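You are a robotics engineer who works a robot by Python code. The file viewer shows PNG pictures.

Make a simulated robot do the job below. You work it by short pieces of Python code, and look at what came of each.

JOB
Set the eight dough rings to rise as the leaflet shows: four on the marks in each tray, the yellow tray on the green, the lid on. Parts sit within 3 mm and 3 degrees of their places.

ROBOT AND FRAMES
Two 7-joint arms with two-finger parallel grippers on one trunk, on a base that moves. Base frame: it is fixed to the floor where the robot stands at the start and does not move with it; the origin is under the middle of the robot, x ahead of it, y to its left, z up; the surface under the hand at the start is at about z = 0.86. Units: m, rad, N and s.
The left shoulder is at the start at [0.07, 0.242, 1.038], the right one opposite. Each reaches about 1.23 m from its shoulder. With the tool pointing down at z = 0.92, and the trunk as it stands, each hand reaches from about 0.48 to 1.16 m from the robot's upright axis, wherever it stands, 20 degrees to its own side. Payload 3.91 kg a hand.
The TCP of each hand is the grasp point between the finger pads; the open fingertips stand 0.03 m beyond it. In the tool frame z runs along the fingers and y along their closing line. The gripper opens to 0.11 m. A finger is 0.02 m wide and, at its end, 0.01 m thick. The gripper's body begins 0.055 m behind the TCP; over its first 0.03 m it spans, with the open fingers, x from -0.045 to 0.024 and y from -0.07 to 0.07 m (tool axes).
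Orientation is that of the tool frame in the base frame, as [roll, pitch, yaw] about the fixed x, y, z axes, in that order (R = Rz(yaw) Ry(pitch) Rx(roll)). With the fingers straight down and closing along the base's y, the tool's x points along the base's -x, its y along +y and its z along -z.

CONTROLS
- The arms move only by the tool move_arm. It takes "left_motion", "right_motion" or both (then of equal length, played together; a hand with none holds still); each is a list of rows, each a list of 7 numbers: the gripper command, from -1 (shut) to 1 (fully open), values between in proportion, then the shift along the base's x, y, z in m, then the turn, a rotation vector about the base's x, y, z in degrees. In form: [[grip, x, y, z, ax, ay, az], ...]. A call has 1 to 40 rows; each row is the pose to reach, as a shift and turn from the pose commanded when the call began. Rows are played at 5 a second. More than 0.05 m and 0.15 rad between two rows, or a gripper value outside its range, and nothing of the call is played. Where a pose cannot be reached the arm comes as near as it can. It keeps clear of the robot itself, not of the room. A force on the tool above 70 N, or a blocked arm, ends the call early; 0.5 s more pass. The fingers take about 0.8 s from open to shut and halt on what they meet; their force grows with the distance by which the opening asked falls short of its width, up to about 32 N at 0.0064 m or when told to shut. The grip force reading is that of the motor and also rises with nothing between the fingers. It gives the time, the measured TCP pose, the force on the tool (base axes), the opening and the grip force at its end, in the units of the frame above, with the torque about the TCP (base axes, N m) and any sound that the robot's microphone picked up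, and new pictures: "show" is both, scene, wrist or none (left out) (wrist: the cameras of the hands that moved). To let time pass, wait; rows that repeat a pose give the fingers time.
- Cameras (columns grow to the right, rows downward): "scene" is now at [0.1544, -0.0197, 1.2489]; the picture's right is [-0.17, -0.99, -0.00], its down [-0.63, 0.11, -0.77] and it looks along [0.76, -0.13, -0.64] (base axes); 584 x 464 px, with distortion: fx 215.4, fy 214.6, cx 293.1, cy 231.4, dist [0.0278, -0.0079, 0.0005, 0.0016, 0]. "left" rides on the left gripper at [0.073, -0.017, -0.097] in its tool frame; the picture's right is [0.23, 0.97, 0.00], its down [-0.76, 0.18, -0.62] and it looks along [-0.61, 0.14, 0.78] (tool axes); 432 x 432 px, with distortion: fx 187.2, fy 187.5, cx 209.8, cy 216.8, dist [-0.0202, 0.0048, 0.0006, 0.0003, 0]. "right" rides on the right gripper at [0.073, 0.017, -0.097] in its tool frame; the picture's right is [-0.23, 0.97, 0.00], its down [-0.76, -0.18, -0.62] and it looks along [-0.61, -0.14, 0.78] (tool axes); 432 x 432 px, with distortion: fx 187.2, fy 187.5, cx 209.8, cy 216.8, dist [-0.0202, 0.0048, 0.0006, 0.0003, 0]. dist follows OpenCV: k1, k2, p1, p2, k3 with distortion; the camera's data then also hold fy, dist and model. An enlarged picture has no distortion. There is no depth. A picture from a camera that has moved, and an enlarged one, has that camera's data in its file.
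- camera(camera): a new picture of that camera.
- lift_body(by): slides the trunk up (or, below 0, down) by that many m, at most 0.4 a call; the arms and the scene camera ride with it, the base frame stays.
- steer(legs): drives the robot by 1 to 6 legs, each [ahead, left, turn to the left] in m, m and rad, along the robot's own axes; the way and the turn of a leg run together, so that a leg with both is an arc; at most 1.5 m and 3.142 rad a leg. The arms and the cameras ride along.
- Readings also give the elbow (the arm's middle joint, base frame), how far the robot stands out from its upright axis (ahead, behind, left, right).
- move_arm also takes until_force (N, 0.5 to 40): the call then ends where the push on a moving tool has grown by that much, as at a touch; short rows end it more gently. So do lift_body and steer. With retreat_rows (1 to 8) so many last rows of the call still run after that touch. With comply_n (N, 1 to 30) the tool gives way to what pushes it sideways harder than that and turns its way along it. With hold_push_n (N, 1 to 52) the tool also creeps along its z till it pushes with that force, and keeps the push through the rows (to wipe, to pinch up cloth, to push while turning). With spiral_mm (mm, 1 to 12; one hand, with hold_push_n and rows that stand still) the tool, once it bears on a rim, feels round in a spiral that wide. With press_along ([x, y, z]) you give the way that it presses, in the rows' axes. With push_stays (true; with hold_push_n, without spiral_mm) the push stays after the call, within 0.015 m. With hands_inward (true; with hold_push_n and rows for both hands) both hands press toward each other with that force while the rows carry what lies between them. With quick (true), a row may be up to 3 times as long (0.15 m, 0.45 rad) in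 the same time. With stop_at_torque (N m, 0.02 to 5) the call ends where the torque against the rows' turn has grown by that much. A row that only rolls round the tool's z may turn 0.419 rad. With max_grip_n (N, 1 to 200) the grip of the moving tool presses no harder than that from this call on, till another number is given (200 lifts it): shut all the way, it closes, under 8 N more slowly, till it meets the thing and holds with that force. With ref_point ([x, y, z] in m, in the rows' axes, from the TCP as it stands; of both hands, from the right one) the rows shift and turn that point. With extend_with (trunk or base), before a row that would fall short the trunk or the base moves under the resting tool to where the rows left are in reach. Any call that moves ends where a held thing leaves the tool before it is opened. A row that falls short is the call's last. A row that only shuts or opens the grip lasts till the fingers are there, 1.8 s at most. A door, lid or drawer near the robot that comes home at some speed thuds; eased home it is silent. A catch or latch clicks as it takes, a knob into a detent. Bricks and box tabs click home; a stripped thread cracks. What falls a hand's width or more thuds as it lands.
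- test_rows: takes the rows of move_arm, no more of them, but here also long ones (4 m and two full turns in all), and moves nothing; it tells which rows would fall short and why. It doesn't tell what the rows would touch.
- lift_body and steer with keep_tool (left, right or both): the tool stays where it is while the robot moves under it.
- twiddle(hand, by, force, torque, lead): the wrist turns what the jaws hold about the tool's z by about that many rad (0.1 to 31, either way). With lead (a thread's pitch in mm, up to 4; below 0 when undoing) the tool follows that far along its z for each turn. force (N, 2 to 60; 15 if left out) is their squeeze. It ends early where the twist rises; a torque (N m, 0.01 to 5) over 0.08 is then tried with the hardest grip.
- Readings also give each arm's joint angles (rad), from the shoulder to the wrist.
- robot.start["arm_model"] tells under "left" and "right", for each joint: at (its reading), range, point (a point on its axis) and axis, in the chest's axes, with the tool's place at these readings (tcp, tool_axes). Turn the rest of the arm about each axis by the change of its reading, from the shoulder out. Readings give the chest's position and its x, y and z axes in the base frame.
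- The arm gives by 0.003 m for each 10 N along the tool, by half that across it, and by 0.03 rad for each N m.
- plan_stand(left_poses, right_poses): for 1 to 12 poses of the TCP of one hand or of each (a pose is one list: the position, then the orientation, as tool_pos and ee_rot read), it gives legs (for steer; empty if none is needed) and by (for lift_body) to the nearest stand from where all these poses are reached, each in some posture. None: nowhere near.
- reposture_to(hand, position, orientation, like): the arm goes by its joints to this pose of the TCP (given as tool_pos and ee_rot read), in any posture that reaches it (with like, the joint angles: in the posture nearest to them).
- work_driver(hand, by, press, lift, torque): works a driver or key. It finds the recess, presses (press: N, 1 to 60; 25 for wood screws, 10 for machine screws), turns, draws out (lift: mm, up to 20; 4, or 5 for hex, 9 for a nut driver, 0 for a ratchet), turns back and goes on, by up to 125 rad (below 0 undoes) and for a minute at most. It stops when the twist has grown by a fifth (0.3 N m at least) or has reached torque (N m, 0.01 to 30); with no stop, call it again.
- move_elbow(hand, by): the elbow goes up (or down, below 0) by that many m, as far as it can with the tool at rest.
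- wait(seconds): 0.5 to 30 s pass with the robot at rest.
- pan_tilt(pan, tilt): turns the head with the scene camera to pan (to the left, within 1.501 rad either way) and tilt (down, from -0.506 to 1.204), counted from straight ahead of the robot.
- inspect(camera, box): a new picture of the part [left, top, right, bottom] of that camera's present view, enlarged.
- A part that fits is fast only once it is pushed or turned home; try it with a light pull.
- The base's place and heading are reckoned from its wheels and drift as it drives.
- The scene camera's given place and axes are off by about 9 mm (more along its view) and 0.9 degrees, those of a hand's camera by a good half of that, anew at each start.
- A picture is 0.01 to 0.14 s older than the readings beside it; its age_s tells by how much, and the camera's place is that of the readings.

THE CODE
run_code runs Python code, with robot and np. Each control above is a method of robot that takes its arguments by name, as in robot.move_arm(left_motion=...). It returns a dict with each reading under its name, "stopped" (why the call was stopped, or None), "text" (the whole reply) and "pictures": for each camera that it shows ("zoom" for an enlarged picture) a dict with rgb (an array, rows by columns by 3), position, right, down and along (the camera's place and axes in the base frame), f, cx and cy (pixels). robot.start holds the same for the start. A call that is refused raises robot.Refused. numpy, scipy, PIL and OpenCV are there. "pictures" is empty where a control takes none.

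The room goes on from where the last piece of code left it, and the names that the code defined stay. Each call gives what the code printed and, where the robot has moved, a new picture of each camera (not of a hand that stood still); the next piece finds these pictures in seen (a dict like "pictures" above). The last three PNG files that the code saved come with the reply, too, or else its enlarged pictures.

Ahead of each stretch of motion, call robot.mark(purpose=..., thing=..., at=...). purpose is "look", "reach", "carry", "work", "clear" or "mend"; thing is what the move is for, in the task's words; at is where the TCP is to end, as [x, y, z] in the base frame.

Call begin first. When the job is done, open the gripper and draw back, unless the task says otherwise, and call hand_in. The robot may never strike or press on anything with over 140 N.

Request:
begin()

```text
The code runs in /workdir/runs/start0.
t: 0.0
left_tool_pos: [0.7403, 0.0264, 1.1348]
left_ee_rot: [3.141, 0.0, -3.141]
left_ft_force: [0.3, 0.1, 0.2]
left_ft_torque: [0.0, 0.01, -0.01]
left_gripper_width: 0.1098
left_finger_force: 0.1
left_joint angles: [1.686, 0.456, -1.159, 1.677, -1.41, 2.012, -1.862]
left_elbow: [0.5676, 0.4507, 1.1094]
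right_tool_pos: [0.5456, -0.4997, 1.1691]
right_ee_rot: [-3.14, -0.001, 3.141]
right_ft_force: [0.6, -0.2, -0.1]
right_ft_torque: [-0.01, 0.02, 0.04]
right_gripper_width: 0.1098
right_finger_force: 0.0
right_joint angles: [2.337, 1.363, -1.74, 2.007, 1.974, -2.018, 0.721]
right_elbow: [0.1817, -0.7659, 1.1377]
trunk travel left (down, up): [-0.483, 0.457]
robot x, y, heading: [-0.0011, -0.0027, 0.001]
stands out: [0.797, 0.27, 0.538, 0.853]
chest position: [0.0078, -0.0033, 1.0369]
chest axes: [[1.0, 0.0, -0.0084], [0.0, 1.0, 0.0032], [0.0084, -0.0032, 1.0]]
head pan, tilt: [-0.168, 0.688]
at 0 s; pictures: scene, right, left
```

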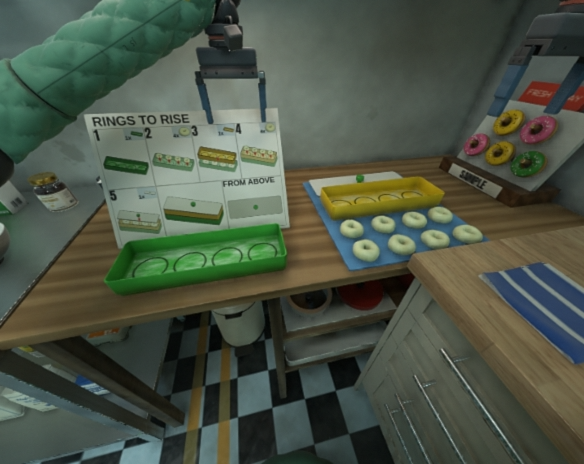

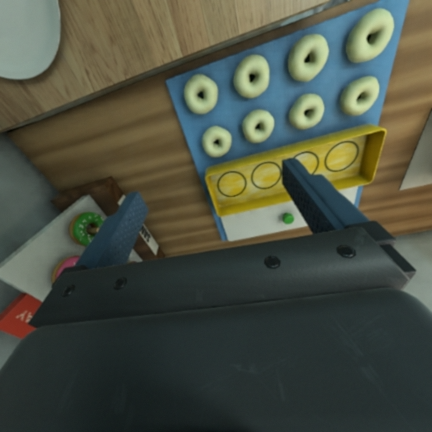

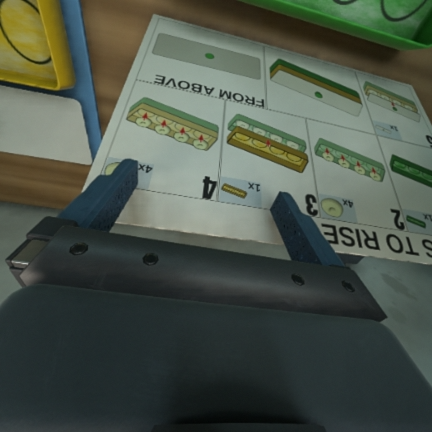

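```python
import os
print(os.getcwd())
print(robot.start.keys())
from PIL import Image
def save(p,name,scale=1):
    im=Image.fromarray(np.asarray(p['rgb']).astype(np.uint8))
    if scale!=1: im=im.resize((int(im.width*scale),int(im.height*scale)),Image.LANCZOS)
    im.save(name)
r=robot.inspect(camera='scene',box=[80,100,300,260])
z=r['pictures']['zoom']; print({k:(v if k!='rgb' else v.shape) for k,v in z.items()})
save(z,'a.png')
r=robot.inspect(camera='scene',box=[295,150,495,290]); save(r['pictures']['zoom'],'b.png')
r=robot.inspect(camera='scene',box=[95,190,305,320]); save(r['pictures']['zoom'],'c.png')
for c,z in robot.start['pictures'].items(): print(c,{k:(v if k!='rgb' else v.shape) for k,v in z.items()})
```

```text
/workdir/runs/start0
dict_keys(['stopped', 'text', 't', 'left_tool_pos', 'left_ee_rot', 'left_ft_force', 'left_ft_torque', 'left_gripper_width', 'left_finger_force', 'left_joint angles', 'left_elbow', 'right_tool_pos', 'right_ee_rot', 'right_ft_force', 'right_ft_torque', 'right_gripper_width', 'right_finger_force', 'right_joint angles', 'right_elbow', 'trunk travel left (down, up)', 'robot x, y, heading', 'stands out', 'chest position', 'chest axes', 'head pan, tilt', 'pictures', 'arm_model'])
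{'position': array([ 0.1544, -0.0197,  1.2489]), 'right': array([-0.1661, -0.9861, -0.0017]), 'down': array([-0.632 ,  0.1078, -0.7674]), 'along': array([ 0.757 , -0.1264, -0.6411]), 'f': 580.1, 'cx': 565.3, 'cy': 368.4, 'age_s': 0.139, 'rgb': (462, 584, 3)}
scene {'position': array([ 0.1544, -0.0197,  1.2489]), 'right': array([-0.1661, -0.9861, -0.0017]), 'down': array([-0.632 ,  0.1078, -0.7674]), 'along': array([ 0.757 , -0.1264, -0.6411]), 'f': 215.4, 'cx': 293.1, 'cy': 231.4, 'fy': 214.6, 'dist': array([ 0.0278, -0.0079,  0.0005,  0.0016,  0.    ]), 'model': 'radial', 'age_s': 0.139, 'rgb': (464, 584, 3)}
right {'position': array([ 0.474 , -0.4835,  1.2665]), 'right': array([ 2.253e-01,  9.743e-01, -8.000e-04]), 'down': array([ 0.7623, -0.1757,  0.623 ]), 'along': array([ 0.6068, -0.141 , -0.7822]), 'f': 187.2, 'cx': 209.8, 'cy': 216.8, 'fy': 187.5, 'dist': array([-0.0202,  0.0048,  0.0006,  0.0003,  0.    ]), 'model': 'radial', 'age_s': 0.12, 'rgb': (432, 432, 3)}
left {'position': array([0.6658, 0.0108, 1.2322]), 'right': array([-0.2276,  0.9737,  0.0023]), 'down': array([0.7623, 0.1766, 0.6227]), 'along': array([ 0.6059,  0.1435, -0.7825]), 'f': 187.2, 'cx': 209.8, 'cy': 216.8, 'fy': 187.5, 'dist': array([-0.0202,  0.0048,  0.0006,  0.0003,  0.    ]), 'model': 'radial', 'age_s': 0.115, 'rgb': (432, 432, 3)}
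at 0 s; pictures: a.png, b.png, c.png
```

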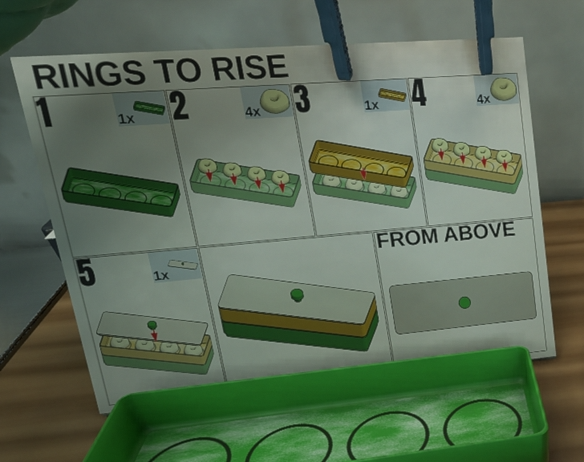

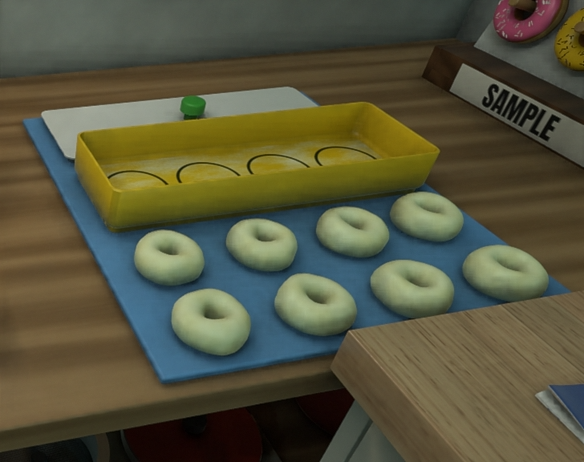

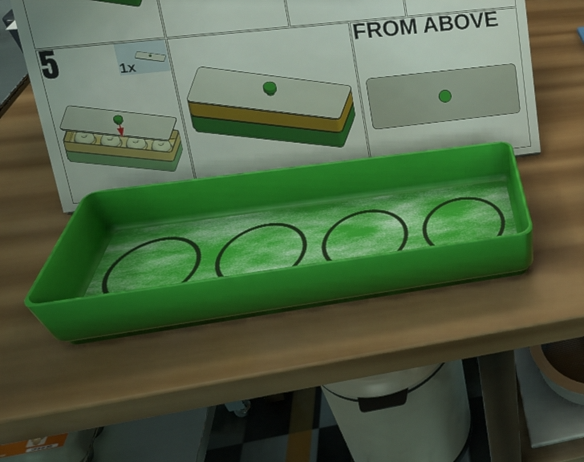

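```python
r=robot.inspect(camera='left',box=[110,60,330,230]); z=r['pictures']['zoom']; Image.fromarray(z['rgb'][::-1,::-1]).save('a.png')
r=robot.inspect(camera='left',box=[250,20,432,200]); z=r['pictures']['zoom']; Image.fromarray(z['rgb'][::-1,::-1]).save('b.png')
r=robot.inspect(camera='right',box=[165,0,415,250]); z=r['pictures']['zoom']; save(z,'c.png',2)
print(z['rgb'].shape)
print(robot.start['arm_model'])
```

```text
(432, 432, 3)
{'left': {'at': [1.68651, 0.45501, -1.15925, 1.67709, -1.41092, 2.01167, -1.86279], 'range': [[-1.15192, 2.96706], [-0.40143, 2.56563], [-2.56563, 2.56563], [0.03491, 2.51327], [-2.86234, 2.86234], [-2.00713, 2.00713], [-3.00197, 3.00197]], 'point': [[0.0613, 0.1591, 0.0008], [0.0613, 0.2458, 0.0005], [0.2059, 0.3171, 0.0183], [0.5563, 0.4531, 0.0766], [0.6311, 0.3281, 0.1519], [0.7172, 0.0348, 0.2997], [0.718, 0.0345, 0.2447]], 'axis': [[0.0, -1.0, 0.0032], [-0.1238, 0.0031, 0.9923], [-0.8914, -0.4398, -0.1098], [0.2879, -0.3622, -0.8865], [-0.2535, 0.8639, -0.4353], [0.9575, 0.2879, 0.0138], [-0.016, 0.0051, 0.9999]], 'slides': [False, False, False, False, False, False, False], 'tcp': [0.7202, 0.0339, 0.1097], 'tool_axes': [[-0.9999, -0.0001, -0.016], [0.0, 1.0, -0.0051], [0.016, -0.0051, -0.9999]]}, 'right': {'at': [2.33717, 1.3638, -1.74079, 2.00678, 1.97467, -2.01778, 0.72134], 'range': [[-1.15192, 2.96706], [-0.40143, 2.56563], [-2.56563, 2.56563], [0.03491, 2.51327], [-2.86234, 2.86234], [-2.00713, 2.00713], [-3.00197, 3.00197]], 'point': [[0.0613, -0.1526, 0.0017], [0.0613, -0.2392, 0.002], [0.0851, -0.3979, 0.0258], [0.1707, -0.7606, 0.102], [0.2953, -0.6948, 0.1858], [0.5228, -0.4917, 0.3349], [0.5236, -0.492, 0.2799]], 'axis': [[0.0, -1.0, 0.0032], [0.6995, -0.0023, -0.7146], [0.1469, -0.9782, 0.1469], [-0.5711, 0.0374, 0.82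], [0.67, 0.5984, 0.4394], [0.6605, -0.7506, 0.015], [0.0159, -0.0059, -0.9999]], 'slides': [False, False, False, False, False, False, False], 'tcp': [0.5258, -0.4928, 0.145], 'tool_axes': [[-0.9999, -0.0004, -0.0159], [-0.0003, 1.0, -0.0059], [0.0159, -0.0059, -0.9999]]}}
at 0 s; pictures: a.png, b.png, c.png
```

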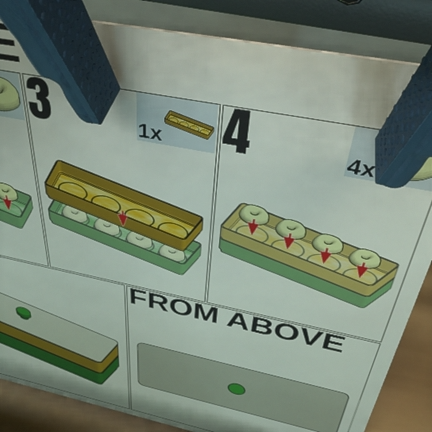

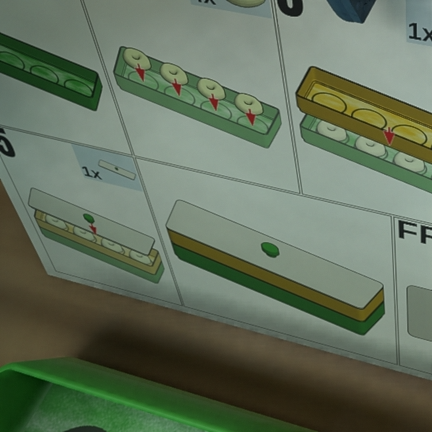

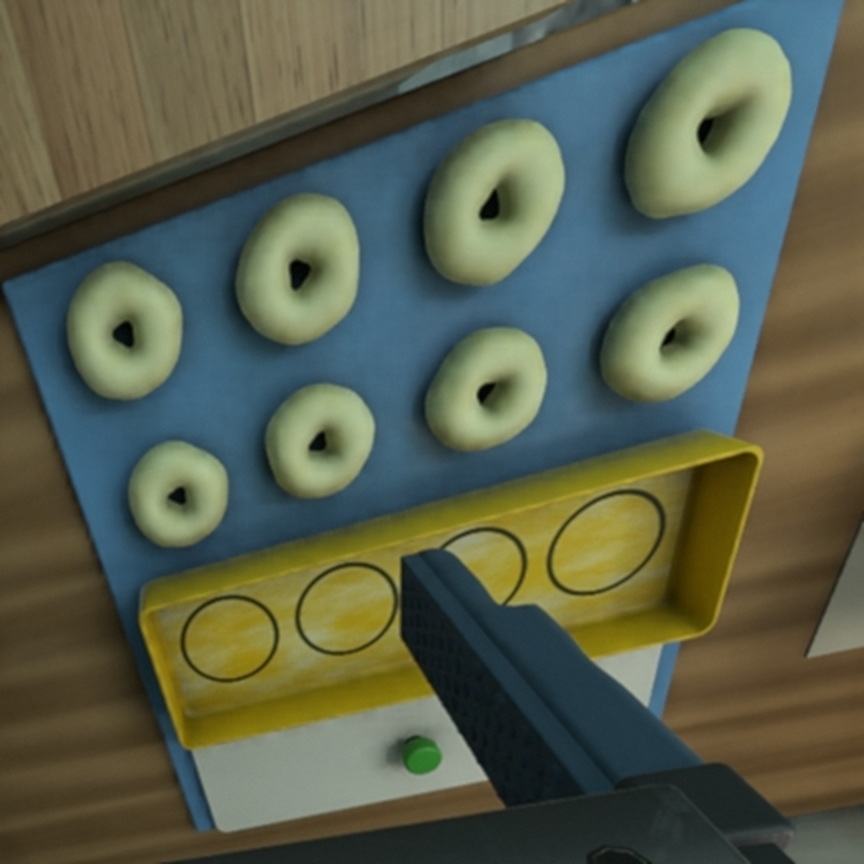

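```python
import cv2, pickle
from scipy.spatial.transform import Rotation as Rot
from scipy.optimize import least_squares
def Rc(p):
    M=np.stack([p['right'],p['down'],p['along']],1).astype(float)
    U,_,Vt=np.linalg.svd(M); return U@Vt
def Kd(p):
    K=np.array([[p['f'],0,p['cx']],[0,p.get('fy',p['f']),p['cy']],[0,0,1.]])
    return K,np.array(p.get('dist',np.zeros(5)),float)
def rays(p,uv):
    uv=np.atleast_2d(np.array(uv,float)); K,d=Kd(p)
    n=cv2.undistortPointsIter(uv.reshape(-1,1,2),K,d,None,None,(3,50,1e-9)).reshape(-1,2)
    v=np.c_[n,np.ones(len(n))]@Rc(p).T
    return v/np.linalg.norm(v,axis=1)[:,None]
def onz(p,uv,z):
    v=rays(p,uv); o=np.array(p['position'])
    return o+v*((z-o[2])/v[:,2])[:,None]
def proj(p,X):
    X=np.atleast_2d(np.array(X,float)); c=(X-p['position'])@Rc(p); K,d=Kd(p)
    x=c[:,0]/c[:,2]; y=c[:,1]/c[:,2]; r2=x*x+y*y
    k=1+d[0]*r2+d[1]*r2*r2+d[4]*r2**3
    xd=x*k+2*d[2]*x*y+d[3]*(r2+2*x*x); yd=y*k+d[2]*(r2+2*y*y)+2*d[3]*x*y
    uv=np.c_[K[0,0]*xd+K[0,2],K[1,1]*yd+K[1,2]]
    uv[(c[:,2]<0.01)|(r2>4.5)]=-1e4
    return uv
def ortho(p,x0,x1,y0,y1,z,res=0.001):
    xs=np.arange(x1,x0,-res); ys=np.arange(y1,y0,-res)
    X,Y=np.meshgrid(xs,ys,indexing='ij')
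    uv=proj(p,np.c_[X.ravel(),Y.ravel(),np.full(X.size,z)]).astype(np.float32)
    return cv2.remap(np.asarray(p['rgb']),uv[:,0].reshape(X.shape),uv[:,1].reshape(X.shape),cv2.INTER_CUBIC)
def tri(obs):
    A=np.zeros((3,3)); b=np.zeros(3); L=[]
    for p,uv in obs:
        v=rays(p,uv)[0]; M=np.eye(3)-np.outer(v,v); A+=M; b+=M@p['position']; L.append((M,p['position']))
    X=np.linalg.solve(A,b); return X,[np.linalg.norm(M@(X-o)) for M,o in L]
def zoom(cam,box):
    return robot.inspect(camera=cam,box=[int(b) for b in box])['pictures']['zoom']
np.set_printoptions(precision=4,suppress=True,linewidth=150)
S0=robot.start['pictures']['scene']; R0=robot.start['pictures']['right']; L0=robot.start['pictures']['left']
sg=zoom('scene',[95,190,305,320]); sy=zoom('scene',[295,150,495,290]); ry=zoom('right',[165,0,415,250])
print('knob',tri([(sy,(193,101)),(ry,(422/2,757/2))]))
print('matcorner far right',tri([(S0,(399,171)),(ry,(197/2,830/2))]))
print('yellow rim near-left',tri([(sy,(114,191)),(ry,(760/2,450/2))]))
print('yellow rim near-right',tri([(sy,(438,150)),(ry,(141/2,615/2))]))
print('yellow rim far-right',tri([(sy,(366,102)),(ry,(188/2,748/2))]))
print('yellow rim far-left',tri([(sy,(78,133)),(ry,(712/2,632/2))]))
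print('yellow bottom near-left',tri([(sy,(112,231)),(ry,(706/2,430/2))]))
a=ortho(S0,0.3,1.2,-0.9,0.6,0.86,0.0015)
for x in np.arange(0.3,1.2,0.1): cv2.line(a,(0,int((1.2-x)/.0015)),(20,int((1.2-x)/.0015)),(255,0,0)); cv2.putText(a,'%.1f'%x,(22,int((1.2-x)/.0015)),0,0.4,(255,255,255))
for y in np.arange(-0.9,0.6,0.1): cv2.line(a,(int((.6-y)/.0015),0),(int((.6-y)/.0015),20),(255,0,0)); cv2.putText(a,'%.1f'%y,(int((.6-y)/.0015),32),0,0.4,(255,255,255))
Image.fromarray(a).save('a.png')
Image.fromarray(ortho(ry,0.4,1.0,-0.7,-0.1,0.86,0.00075)).save('b.png')
Image.fromarray(ortho(sg,0.45,0.8,-0.1,0.4,0.863,0.0005)).save('c.png')
```

```text
knob (array([ 0.7976, -0.3613,  0.916 ]), [np.float64(0.0019320231652127512), np.float64(0.0019320231652128117)])
matcorner far right (array([ 0.845 , -0.5347,  0.9028]), [np.float64(0.0004749749122338704), np.float64(0.0004749749122338841)])
yellow rim near-left (array([ 0.62  , -0.2077,  0.9261]), [np.float64(0.000260424581276914), np.float64(0.00026042458127701896)])
yellow rim near-right (array([ 0.6284, -0.5312,  0.936 ]), [np.float64(0.0049253573114074805), np.float64(0.004925357311407335)])
yellow rim far-right (array([ 0.7287, -0.5224,  0.9385]), [np.float64(0.0030328182495191216), np.float64(0.0030328182495190886)])
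yellow rim far-left (array([ 0.7236, -0.2023,  0.9296]), [np.float64(0.0008274429775632492), np.float64(0.0008274429775630551)])
yellow bottom near-left (array([ 0.6178, -0.2087,  0.8847]), [np.float64(0.002017468980252088), np.float64(0.0020174689802520142)])
at 0 s; pictures: a.png, b.png, c.png
```

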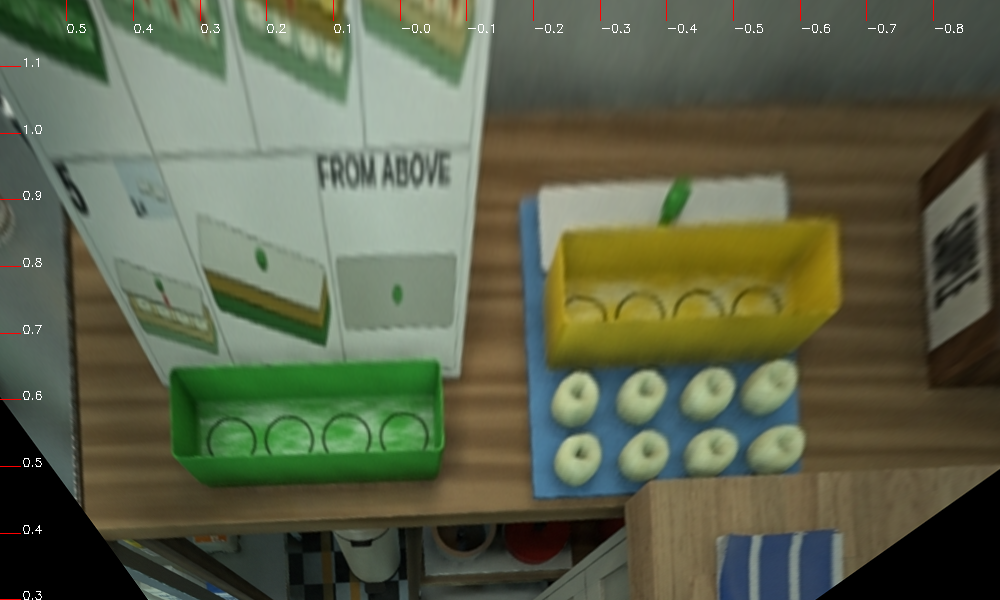

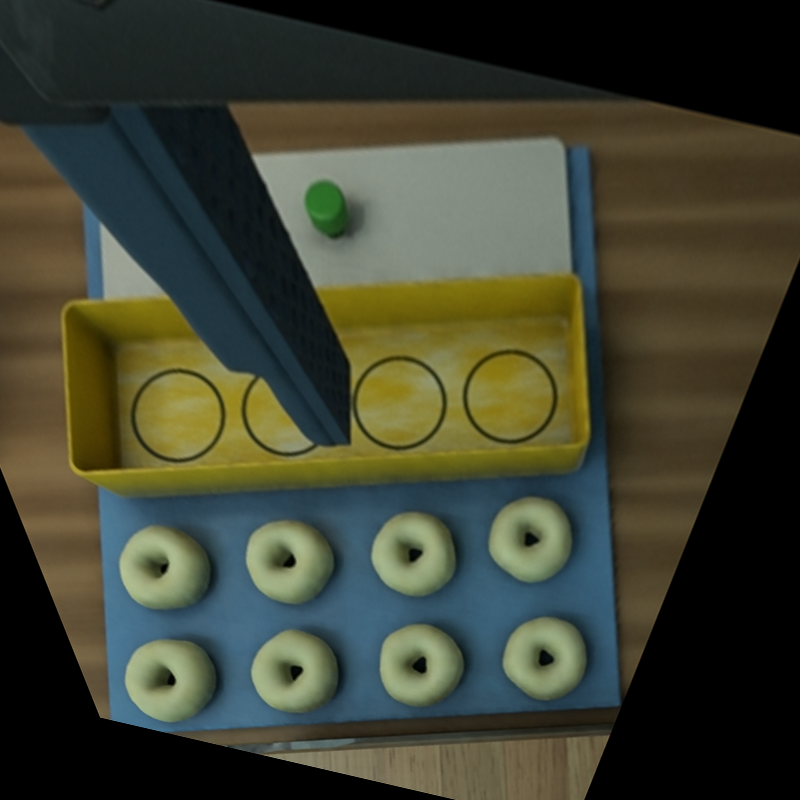

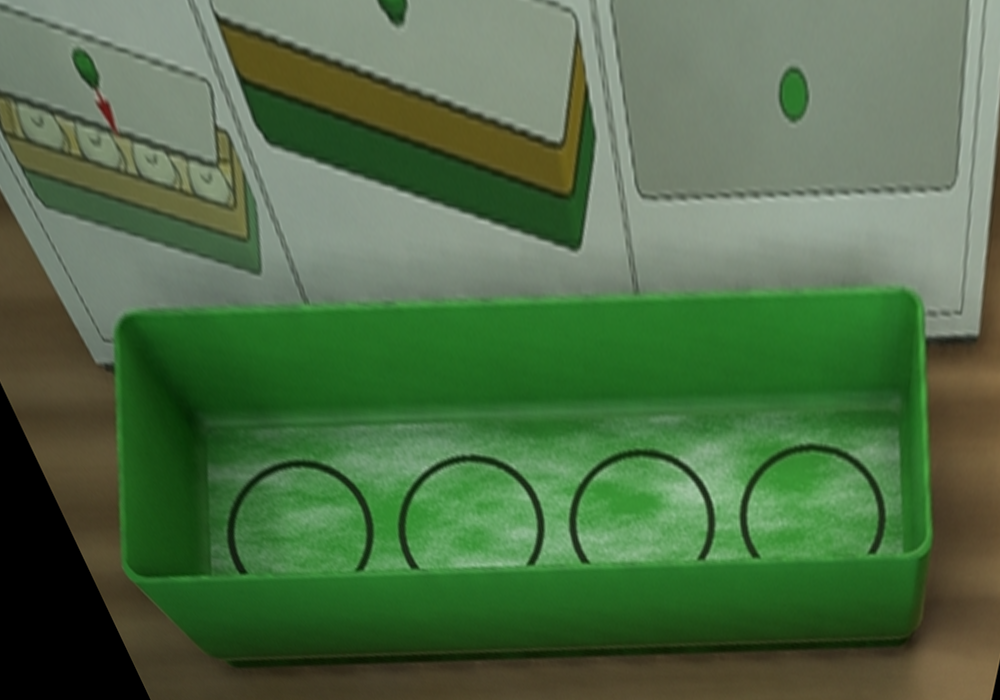

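```python
f1=zoom('scene',[170,20,300,135]); save(f1,'a.png',1.5)
f2=zoom('scene',[100,235,170,300]); save(f2,'b.png',1.5)
f3=zoom('scene',[300,170,370,226]); save(f3,'c.png',1.5)
for f in (f1,f2,f3): print(f['rgb'].shape,f['f'],f['cx'],f['cy'])
```

```text
(462, 584, 3) 883.4 528.1 854.8
(462, 584, 3) 1537.6 1408.2 -25.0
(462, 584, 3) 1775.7 -51.8 506.7
at 0 s; pictures: a.png, b.png, c.png
```

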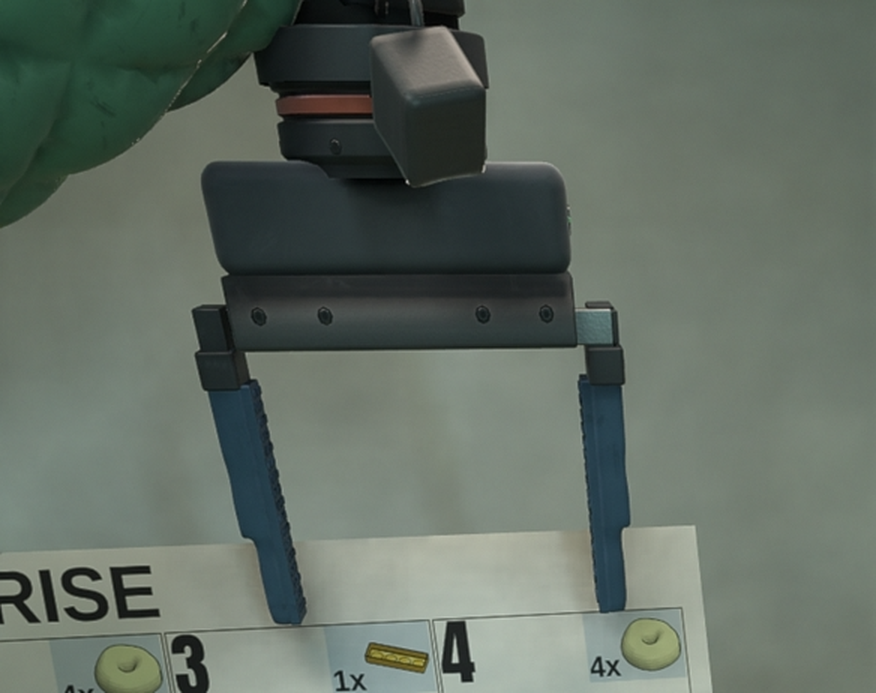

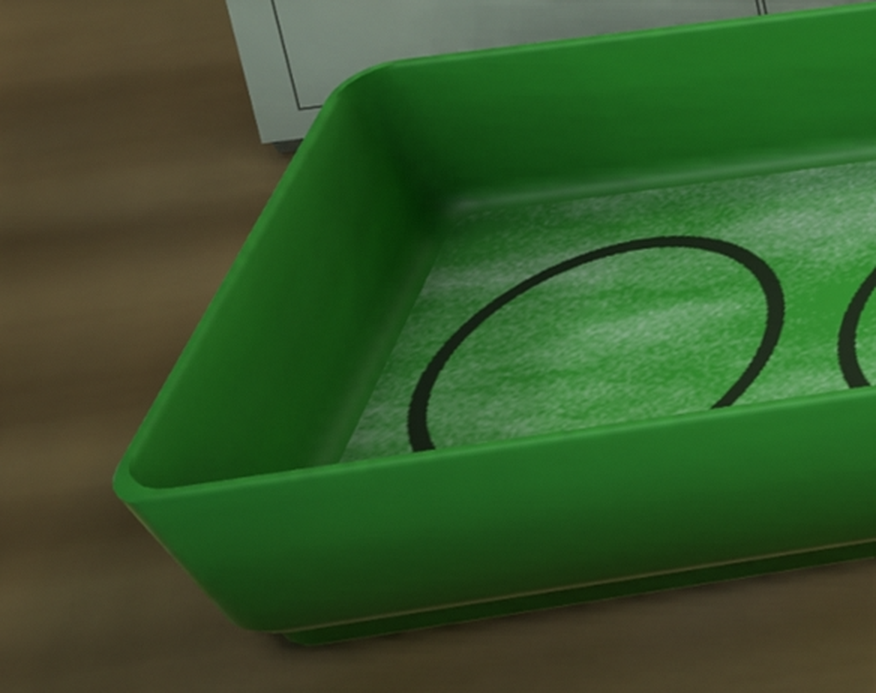

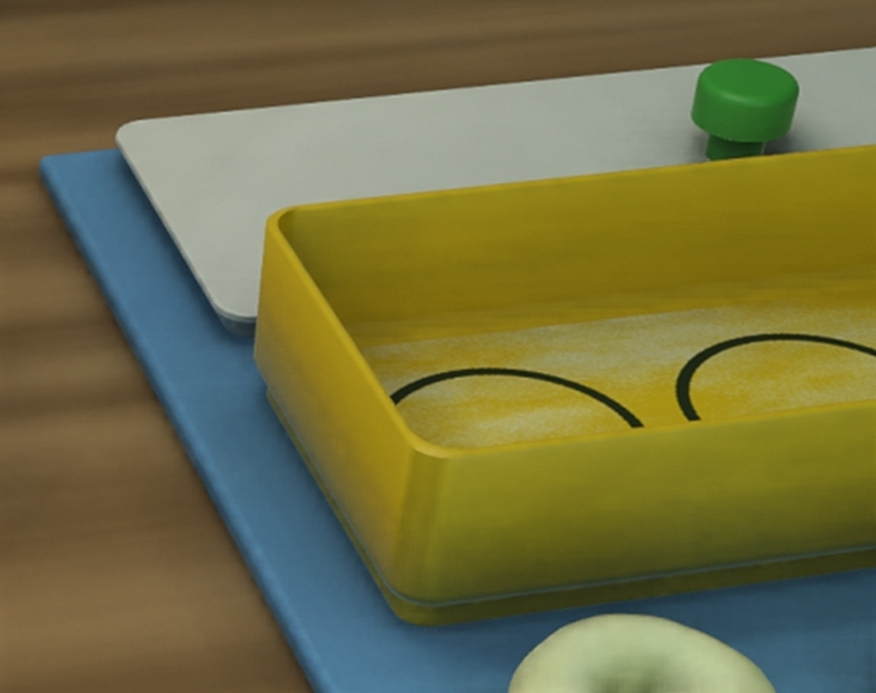

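```python
c1=zoom('right',[0,0,330,200]); save(c1,'a.png',2)
c2=zoom('scene',[390,130,584,290]); save(c2,'b.png',1.5)
c3=zoom('scene',[470,0,584,125]); save(c3,'c.png',1.5)
```

```text
at 0 s; pictures: a.png, b.png, c.png
```

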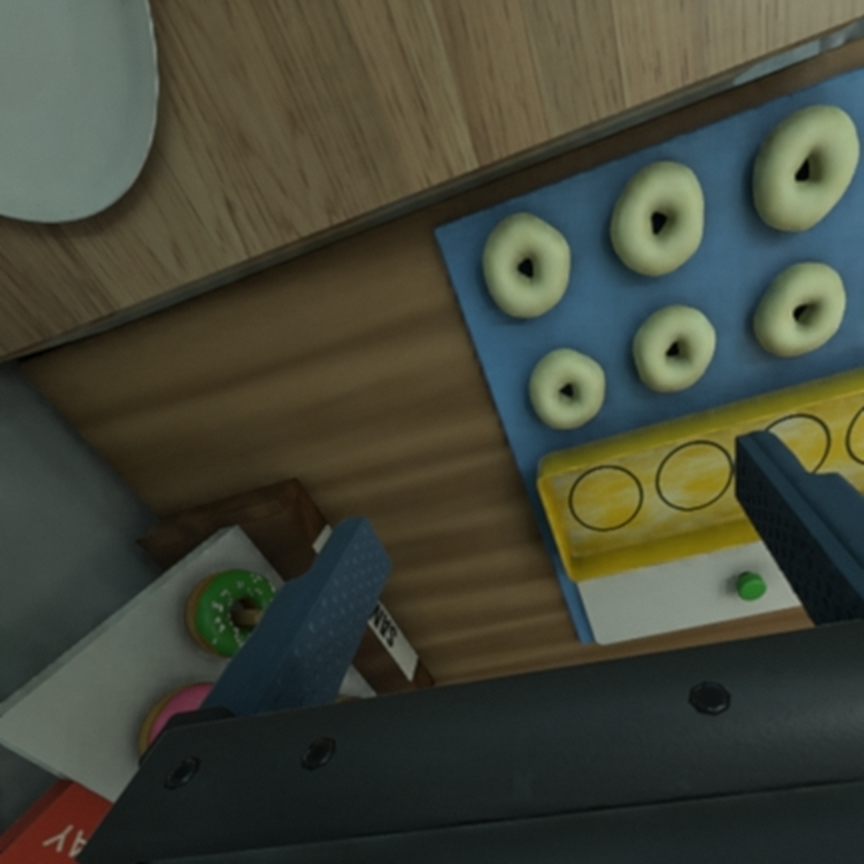

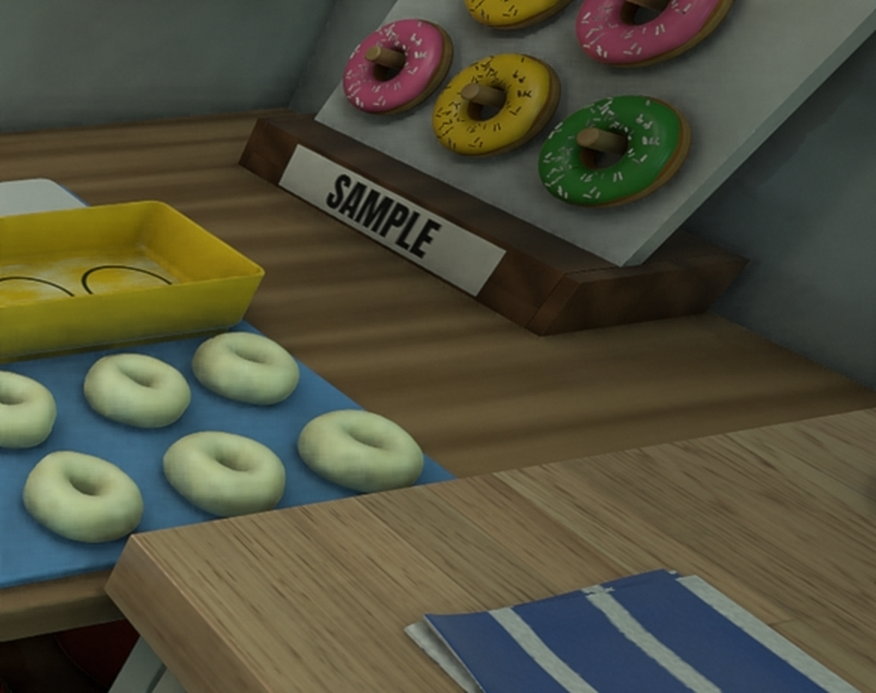

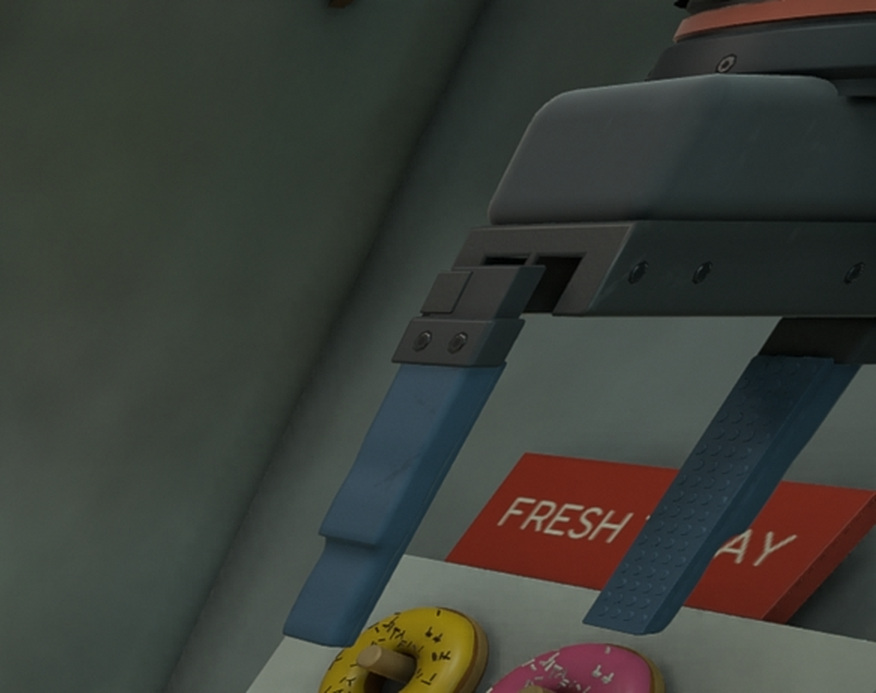

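```python
def plane(p,a,b):
    v=rays(p,[a,b]); n=np.cross(v[0],v[1]); n/=np.linalg.norm(n); return n,n@p['position']
n,d=plane(c1,(0,357/2),(864/2,17/2))
for uv in [(133/1.5,534/1.5),(876/1.5,409/1.5)]:
    v=rays(c2,uv)[0]; o=c2['position']; print('counter',o+v*(d-n@o)/(n@v))
print('display base corner',tri([(c1,(299/2,479/2)),(c2,(567/1.5,273/1.5))]))
print('display peg',tri([(c1,(263/2,612/2)),(c2,(587/1.5,139/1.5))]))
print('leaflet knob above',tri([(L0,(210,56)),(sg,(445,96))]))
print('leaflet knob mid',tri([(L0,(319,95)),(sg,(270,87))]))
print('leaflet corner br',tri([(L0,(155,14)),(sg,(540,152))]))
print('leaflet 4',tri([(L0,(208,187)),(S0,(238,128))]))
def Rt(e): return Rot.from_euler('xyz',e).as_matrix()
st=robot.start
for h,p,s in (('left',f1,1.5),('right',c3,1.5)):
    R=Rt(st[h+'_ee_rot']); t=np.array(st[h+'_tool_pos'])
    P=np.array([[x,y,0.03] for y in (-0.065,-0.055,0.055,0.065) for x in (-.01,.01)])@R.T+t
    print(h,proj(p,P)*s)
```

```text
counter [ 0.4409 -0.3344  0.9059]
counter [ 0.4685 -0.8446  0.8979]
display base corner (array([ 0.5822, -0.7043,  0.9433]), [np.float64(0.008158935694619686), np.float64(0.008158935694619585)])
display peg (array([ 0.6509, -0.7493,  1.0021]), [np.float64(0.009252458644293032), np.float64(0.009252458644293238)])
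leaflet knob above (array([0.6528, 0.0039, 0.927 ]), [np.float64(0.004726055824863538), np.float64(0.004726055824863532)])
leaflet knob mid (array([0.6585, 0.1538, 0.9502]), [np.float64(0.00031970768690337817), np.float64(0.0003197076869034059)])
leaflet corner br (array([ 0.6243, -0.0812,  0.8675]), [np.float64(0.006788372794688929), np.float64(0.006788372794688858)])
leaflet 4 (array([0.736 , 0.0225, 1.1051]), [np.float64(0.003590686683489153), np.float64(0.0035906866834891932)])
left [[597.6481 631.5557]
 [600.4239 644.5522]
 [573.2037 632.6564]
 [575.2874 645.7156]
 [296.5797 645.112 ]
 [290.5967 658.8915]
 [270.7068 646.277 ]
 [263.9474 660.1248]]
right [[507.0133 654.766 ]
 [561.5473 668.3013]
 [483.8146 655.9704]
 [537.684  669.5881]
 [219.6874 669.6827]
 [265.6528 684.2573]
 [194.8321 670.9731]
 [240.0217 685.6395]]
at 0 s; pictures: none, as the robot has not moved
```

```python
t1=zoom('right',[60,180,160,280]); save(t1,'a.png',2)
t2=zoom('right',[270,145,370,245]); save(t2,'b.png',2)
R=Rt(st['right_ee_rot']); t=np.array(st['right_tool_pos'])
for p,ys in ((t1,(-.055,-.065)),(t2,(.055,.065))):
    P=np.array([[x,y,0.03] for y in ys for x in (-.01,.01)])
    print(np.c_[P,proj(p,P@R.T+t)*2])
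print(R.T@(R0['position']-t), R.T@Rc(R0))
print(st['right_ee_rot'],st['right_tool_pos'])
r=robot.camera(camera='right'); print(r.keys()); print(r['text'])
```

```text
[[ -0.01    -0.055    0.03   778.7618 273.0251]
 [  0.01    -0.055    0.03   688.1554 104.5783]
 [ -0.01    -0.065    0.03   686.7747 290.8657]
 [  0.01    -0.065    0.03   589.484  125.4629]]
[[ -0.01     0.055    0.03   109.0848 355.0202]
 [  0.01     0.055    0.03   112.2053 147.4094]
 [ -0.01     0.065    0.03   223.4576 332.838 ]
 [  0.01     0.065    0.03   237.2843 120.9354]]
[ 0.0717  0.016  -0.0974] [[-0.2247 -0.7617 -0.6077]
 [ 0.9744 -0.1763 -0.1394]
 [-0.0009 -0.6235  0.7819]]
[-3.14, -0.001, 3.141] [0.5456, -0.4997, 1.1691]
dict_keys(['stopped', 'text', 'taken', 'pictures'])
taken
at 0 s; pictures: a.png, b.png
```

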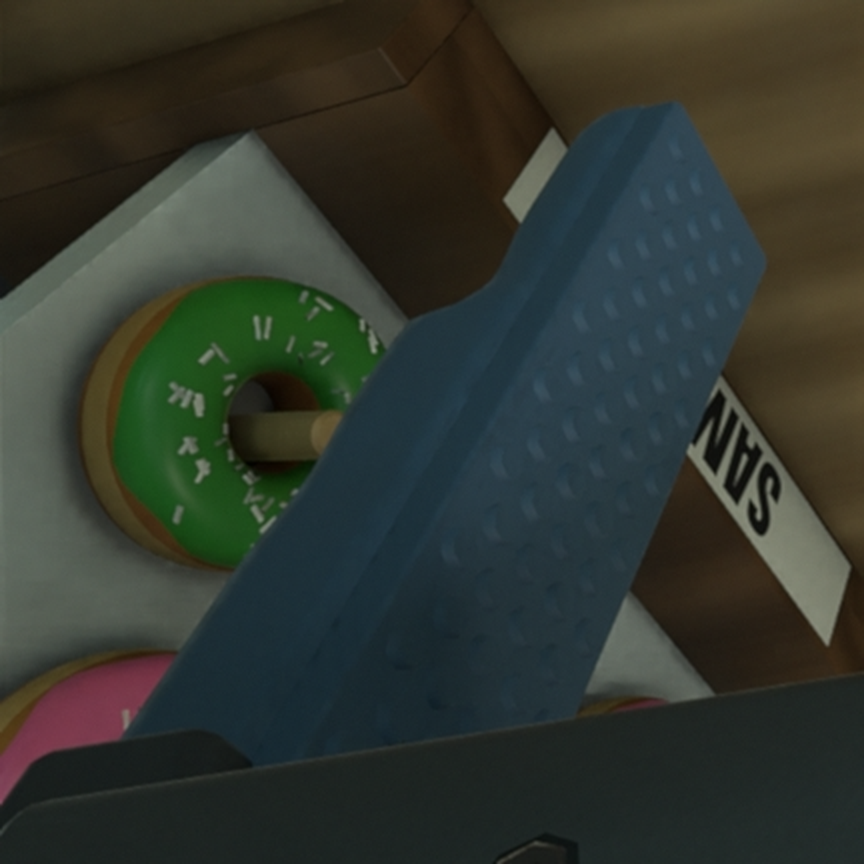

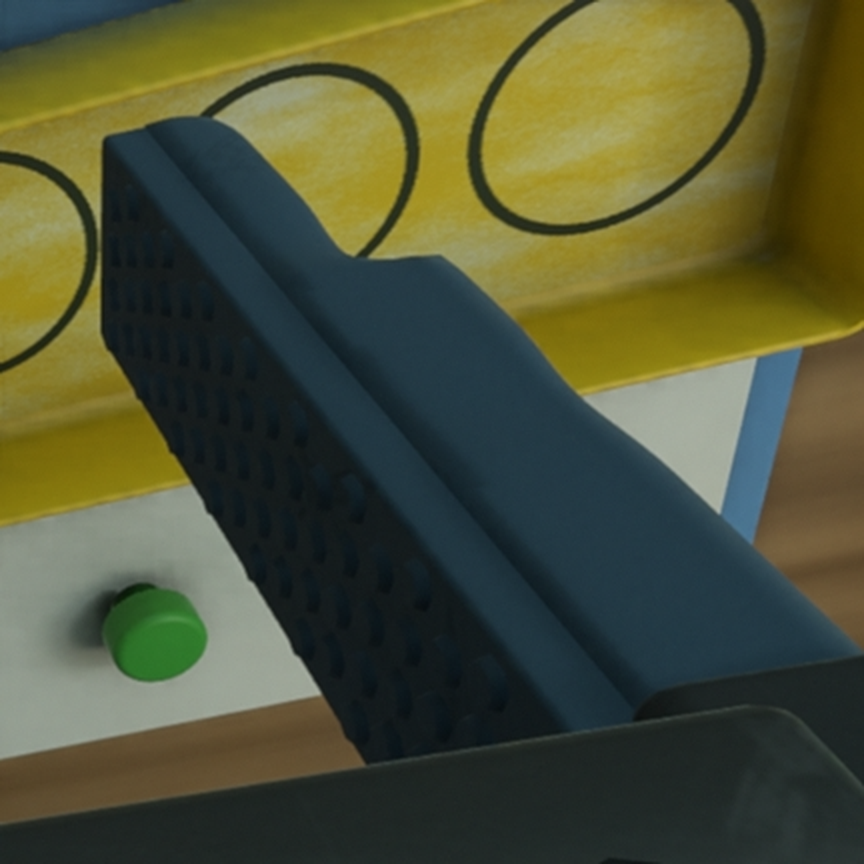

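```python
def corr(p,c):
    q=dict(p); R=Rc(p); R2=R@Rot.from_rotvec(c[3:]).as_matrix()
    q['position']=np.array(p['position'])+R@c[:3]; q['right'],q['down'],q['along']=R2.T
    return q
def toolpt(h,P): return Rt(st[h+'_ee_rot'])@np.array(P)+np.array(st[h+'_tool_pos'])
known=[('s',f1,np.array((300,624))/1.5,toolpt('left',(.01,.055,.03))),('s',f1,np.array((599,611))/1.5,toolpt('left',(.01,-.055,.03))),
 ('s',c3,np.array((584,623))/1.5,toolpt('right',(-.01,-.055,.03))),('s',c3,np.array((640,635))/1.5,toolpt('right',(.01,-.055,.03))),('s',c3,np.array((354,644))/1.5,toolpt('right',(.01,.055,.03))),
 ('r',t1,np.array((768,265))/2,toolpt('right',(-.01,-.055,.03))),('r',t1,np.array((678,101))/2,toolpt('right',(.01,-.055,.03))),
 ('r',t2,np.array((102,342))/2,toolpt('right',(-.01,.055,.03))),('r',t2,np.array((104,137))/2,toolpt('right',(.01,.055,.03)))]
common={'knob':[('s',f3,np.array((746,80))/1.5),('r',t2,np.array((162,648))/2)],
'nl':[('s',sy,(114,191)),('r',ry,(760/2,450/2))],'nr':[('s',sy,(438,150)),('r',ry,(141/2,615/2))],
'fr':[('s',sy,(366,102)),('r',ry,(188/2,748/2))],'fl':[('s',sy,(78,133)),('r',ry,(712/2,632/2)),('l',L0,(56,89))],
'disp':[('r',c1,(299/2,479/2)),('s',c2,(539/1.5,335/1.5))],'peg':[('r',t1,(326/2,433/2)),('s',c2,(587/1.5,139/1.5))],
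'k1':[('l',L0,(210,56)),('s',sg,(445,96))],'k2':[('l',L0,(319,95)),('s',sg,(270,87))],'lbr':[('l',L0,(155,14)),('s',sg,(540,152))],'l4':[('l',L0,(208,187)),('s',S0,(238,128))],
'gfl':[('l',L0,(428,49)),('s',f2,(355/1.5,75/1.5))]}
del common['gfl']
def res(x,show=False):
    C={'s':x[:6],'r':x[6:12],'l':x[12:18]}; out=[x[:3]/.007,x[3:6]/.012,x[6:9]/.004,x[9:12]/.007,x[12:15]/.004,x[15:18]/.007]
    for c,p,uv,X in known:
        q=corr(p,C[c]); e=np.cross(rays(q,uv)[0],X-q['position']); out.append(e/.001)
        if show: print(c,np.linalg.norm(e).round(4))
    for k,ob in common.items():
        o=[(corr(p,C[c]),uv) for c,p,uv in ob]; X,e=tri(o)
        for q,uv in o: out.append(np.cross(rays(q,uv)[0],X-q['position'])/.0015)
        if show: print(k,X,np.round(e,4))
    return np.concatenate(out)
s=least_squares(res,np.zeros(18)); print(s.x.reshape(3,6)); res(s.x,True)
CAL={'scene':s.x[:6],'right':s.x[6:12],'left':s.x[12:]}
n,d=plane(corr(c1,CAL['right']),(0,357/2),(864/2,17/2)); q=corr(c2,CAL['scene'])
for uv in [(133/1.5,534/1.5),(876/1.5,409/1.5)]:
    v=rays(q,uv)[0]; o=q['position']; print('counter',o+v*(d-n@o)/(n@v))
Image.fromarray(ortho(corr(ry,CAL['right']),0.4,1.0,-0.7,-0.1,0.865,0.00075)).save('a.png')
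Image.fromarray(ortho(corr(sy,CAL['scene']),0.4,1.0,-0.7,-0.1,0.865,0.00075)).save('b.png')
Image.fromarray(ortho(corr(sg,CAL['scene']),0.4,0.75,-0.1,0.4,0.865,0.0005)).save('c.png')
```

```text
[[-0.0053  0.0006  0.0172 -0.0069 -0.0086 -0.006 ]
 [ 0.0008  0.0004  0.0002 -0.0027  0.0006  0.0023]
 [-0.0002 -0.0006  0.0002  0.0012  0.0032 -0.001 ]]
s 0.0009
s 0.0009
s 0.0012
s 0.0004
s 0.0012
r 0.0001
r 0.0004
r 0.0002
r 0.0002
knob [ 0.8197 -0.3535  0.8978] [0.0002 0.0002]
nl [ 0.6275 -0.1969  0.915 ] [0.0005 0.0005]
nr [ 0.6454 -0.5305  0.9155] [0.0007 0.0007]
fr [ 0.7532 -0.5231  0.9149] [0.0003 0.0003]
fl [ 0.734  -0.192   0.9178] [0.0014 0.0005 0.0013]
disp [ 0.62   -0.7566  0.8577] [0.001 0.001]
peg [ 0.6838 -0.7774  0.9744] [0.0005 0.0005]
k1 [0.6516 0.0081 0.9205] [0.0006 0.0006]
k2 [0.6571 0.1583 0.9423] [0.0008 0.0008]
lbr [ 0.6233 -0.076   0.8645] [0.0013 0.0013]
l4 [0.743  0.0279 1.0909] [0.0001 0.0001]
counter [ 0.4418 -0.3129  0.9083]
counter [ 0.467  -0.7828  0.9062]
at 0 s; pictures: a.png, b.png, c.png
```

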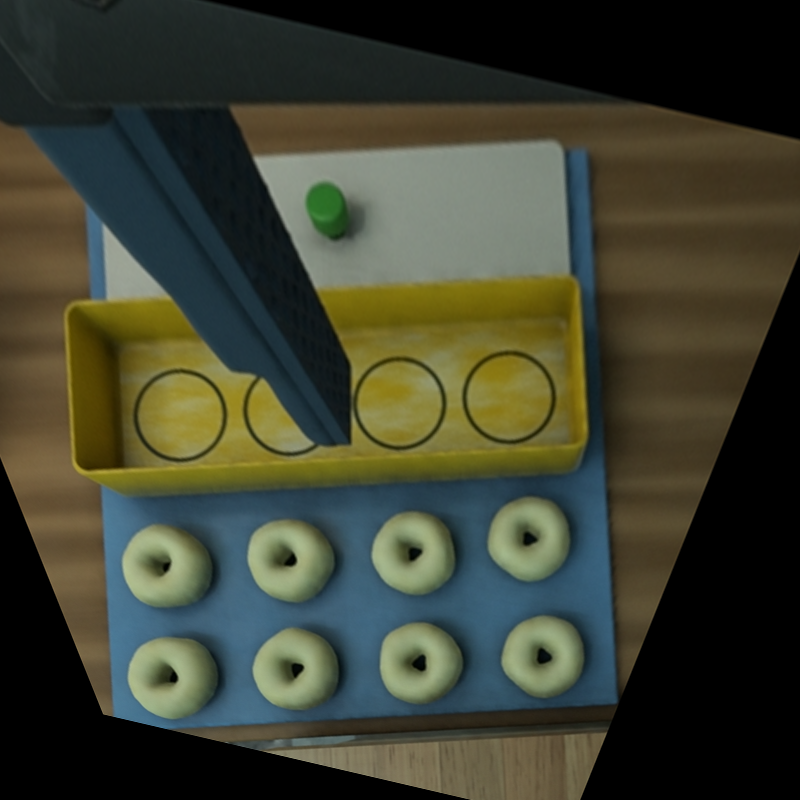

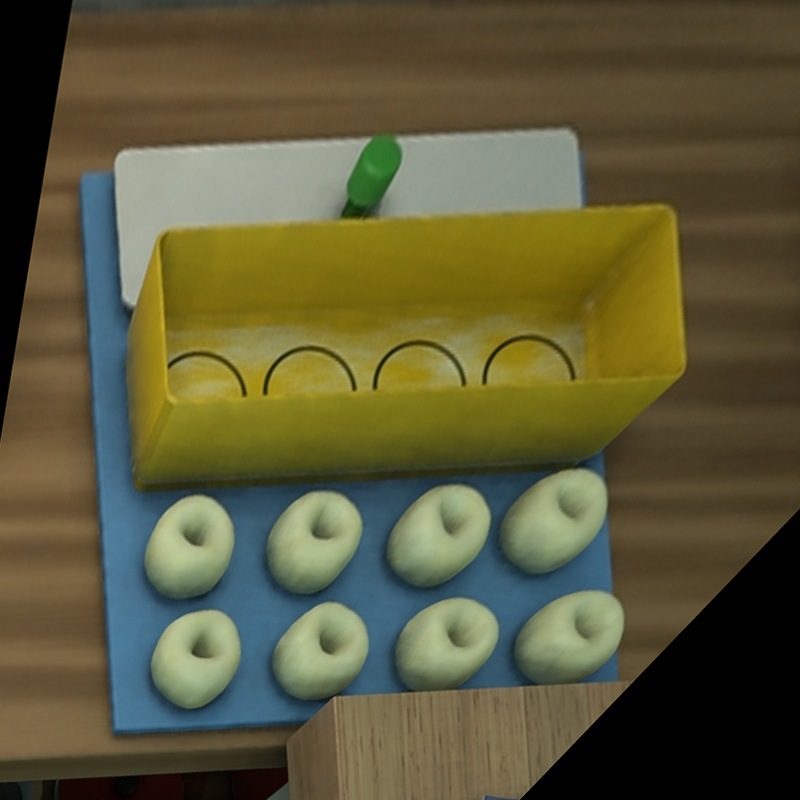

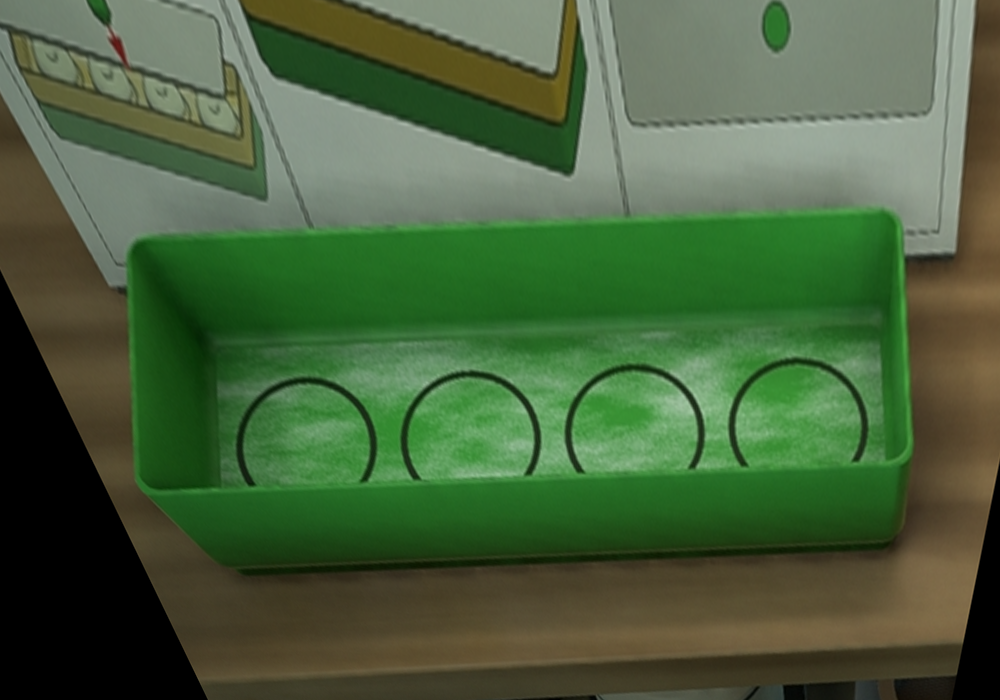

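```python
def Rdown(yaw): return Rot.from_euler('z',yaw,degrees=True).as_matrix()@np.diag([-1.,1,-1])
def G(w): return float(np.clip(2*w/0.11-1,-1,1))
cmd={'right':[np.array(st['right_tool_pos']),Rdown(0),1.0],'left':[np.array(st['left_tool_pos']),Rdown(0),1.0]}
def row(h,p,R,g):
    return [float(g)]+[float(v) for v in np.array(p)-cmd[h][0]]+[float(v) for v in Rot.from_matrix(R@cmd[h][1].T).as_rotvec(degrees=True)]
def curve(pts,rad=0.04):
    pts=[np.array(p,float) for p in pts]; out=[pts[0]]
    for i in range(1,len(pts)-1):
        a,b,c=pts[i-1:i+2]; la,lc=np.linalg.norm(a-b),np.linalg.norm(c-b)
        ra=min(rad,la*(0.7 if i==1 else .5)); rc=min(rad*1.5,lc*(0.7 if i==len(pts)-2 else .5))
        p0=b+(a-b)/la*ra; p2=b+(c-b)/lc*rc
        for t in np.linspace(0,1,15): out.append((1-t)**2*p0+2*t*(1-t)*b+t*t*p2)
    out.append(pts[-1]); out=np.array(out)
    return out,np.r_[0,np.cumsum(np.linalg.norm(np.diff(out,axis=0),axis=1))]
def prof(n,ramp=3):
    i=np.arange(n); v=np.minimum(1,np.minimum((i+.7)/ramp,(n-i-.4)/ramp)); return np.cumsum(v)/v.sum()
def plan(h,pts,R=None,g=None,step=0.042,rad=0.04,ramp=3,gspan=(0,1),rspan=(0,1),nmin=1):
    p0,R0_,g0=cmd[h]; R=R0_ if R is None else R; g=g0 if g is None else g
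    P,S=curve([p0]+list(pts),rad); rv=Rot.from_matrix(R@R0_.T).as_rotvec()
    for n in range(nmin,41):
        u=prof(n,ramp); ur=np.clip((u-rspan[0])/(rspan[1]-rspan[0]),0,1)
        if np.diff(np.r_[0,u]).max()*S[-1]<=step and np.diff(np.r_[0,ur]).max()*np.linalg.norm(rv)<=0.13: break
    ug=np.clip((u-gspan[0])/(gspan[1]-gspan[0]),0,1)
    return [(np.array([np.interp(a*S[-1],S,P[:,k]) for k in range(3)]),Rot.from_rotvec(rv*b).as_matrix()@R0_,g0+(g-g0)*c) for a,b,c in zip(u,ur,ug)]
LOG=[]
def play(h,poses,**kw):
    global last
    r=robot.move_arm(**{h+'_motion':[row(h,*q) for q in poses]},**kw); last=r
    if r['stopped']: cmd[h]=[np.array(r[h+'_tool_pos']),poses[-1][1],poses[-1][2]]
    else: cmd[h]=[np.array(poses[-1][0]),poses[-1][1],poses[-1][2]]
    LOG.append((h,[np.array(v) for v in cmd[h]],{k:v for k,v in r.items() if k!='pictures'}))
    print('t',r['t'],'stop',r['stopped'],'| cmd',np.array(poses[-1][0]),'pos',r[h+'_tool_pos'],'rot',r[h+'_ee_rot'],'F',r[h+'_ft_force'],'T',r[h+'_ft_torque'],'w',r[h+'_gripper_width'],'gf',r[h+'_finger_force'],'elbow',r[h+'_elbow'],{k:v for k,v in r.items() if k not in st and k!='text'})
    return r
YAW=47.4
Q=[((.492,-.236,.96),Rdown(YAW),.4),((.492,-.236,.895),Rdown(YAW),.4),((.492,-.236,.98),Rdown(YAW),.4),((.52,.243,.98),Rdown(YAW),.4),((.52,.243,.90),Rdown(YAW),.4),((.52,.243,.98),Rdown(YAW),.4),((.508,-.507,.98),Rdown(YAW),.4),((.508,-.507,.895),Rdown(YAW),.4)]
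r=robot.test_rows(right_motion=[row('right',*q) for q in Q]); print(r)
q=corr(ry,CAL['right'])
print(onz(q,np.array([(708,126),(492,203),(299,271),(124,332),(670,335),(487,390),(319,440),(178,494)])/2,0.875))
```

```text
{'stopped': None, 'text': 'every row is in reach', 'every row is in reach': '', 'pictures': {}}
[[ 0.4911 -0.2347  0.875 ]
 [ 0.4966 -0.3255  0.875 ]
 [ 0.5017 -0.4158  0.875 ]
 [ 0.5065 -0.5064  0.875 ]
 [ 0.5721 -0.2303  0.875 ]
 [ 0.5769 -0.3206  0.875 ]
 [ 0.5815 -0.4115  0.875 ]
 [ 0.5924 -0.4957  0.875 ]]
at 0 s; pictures: scene
```

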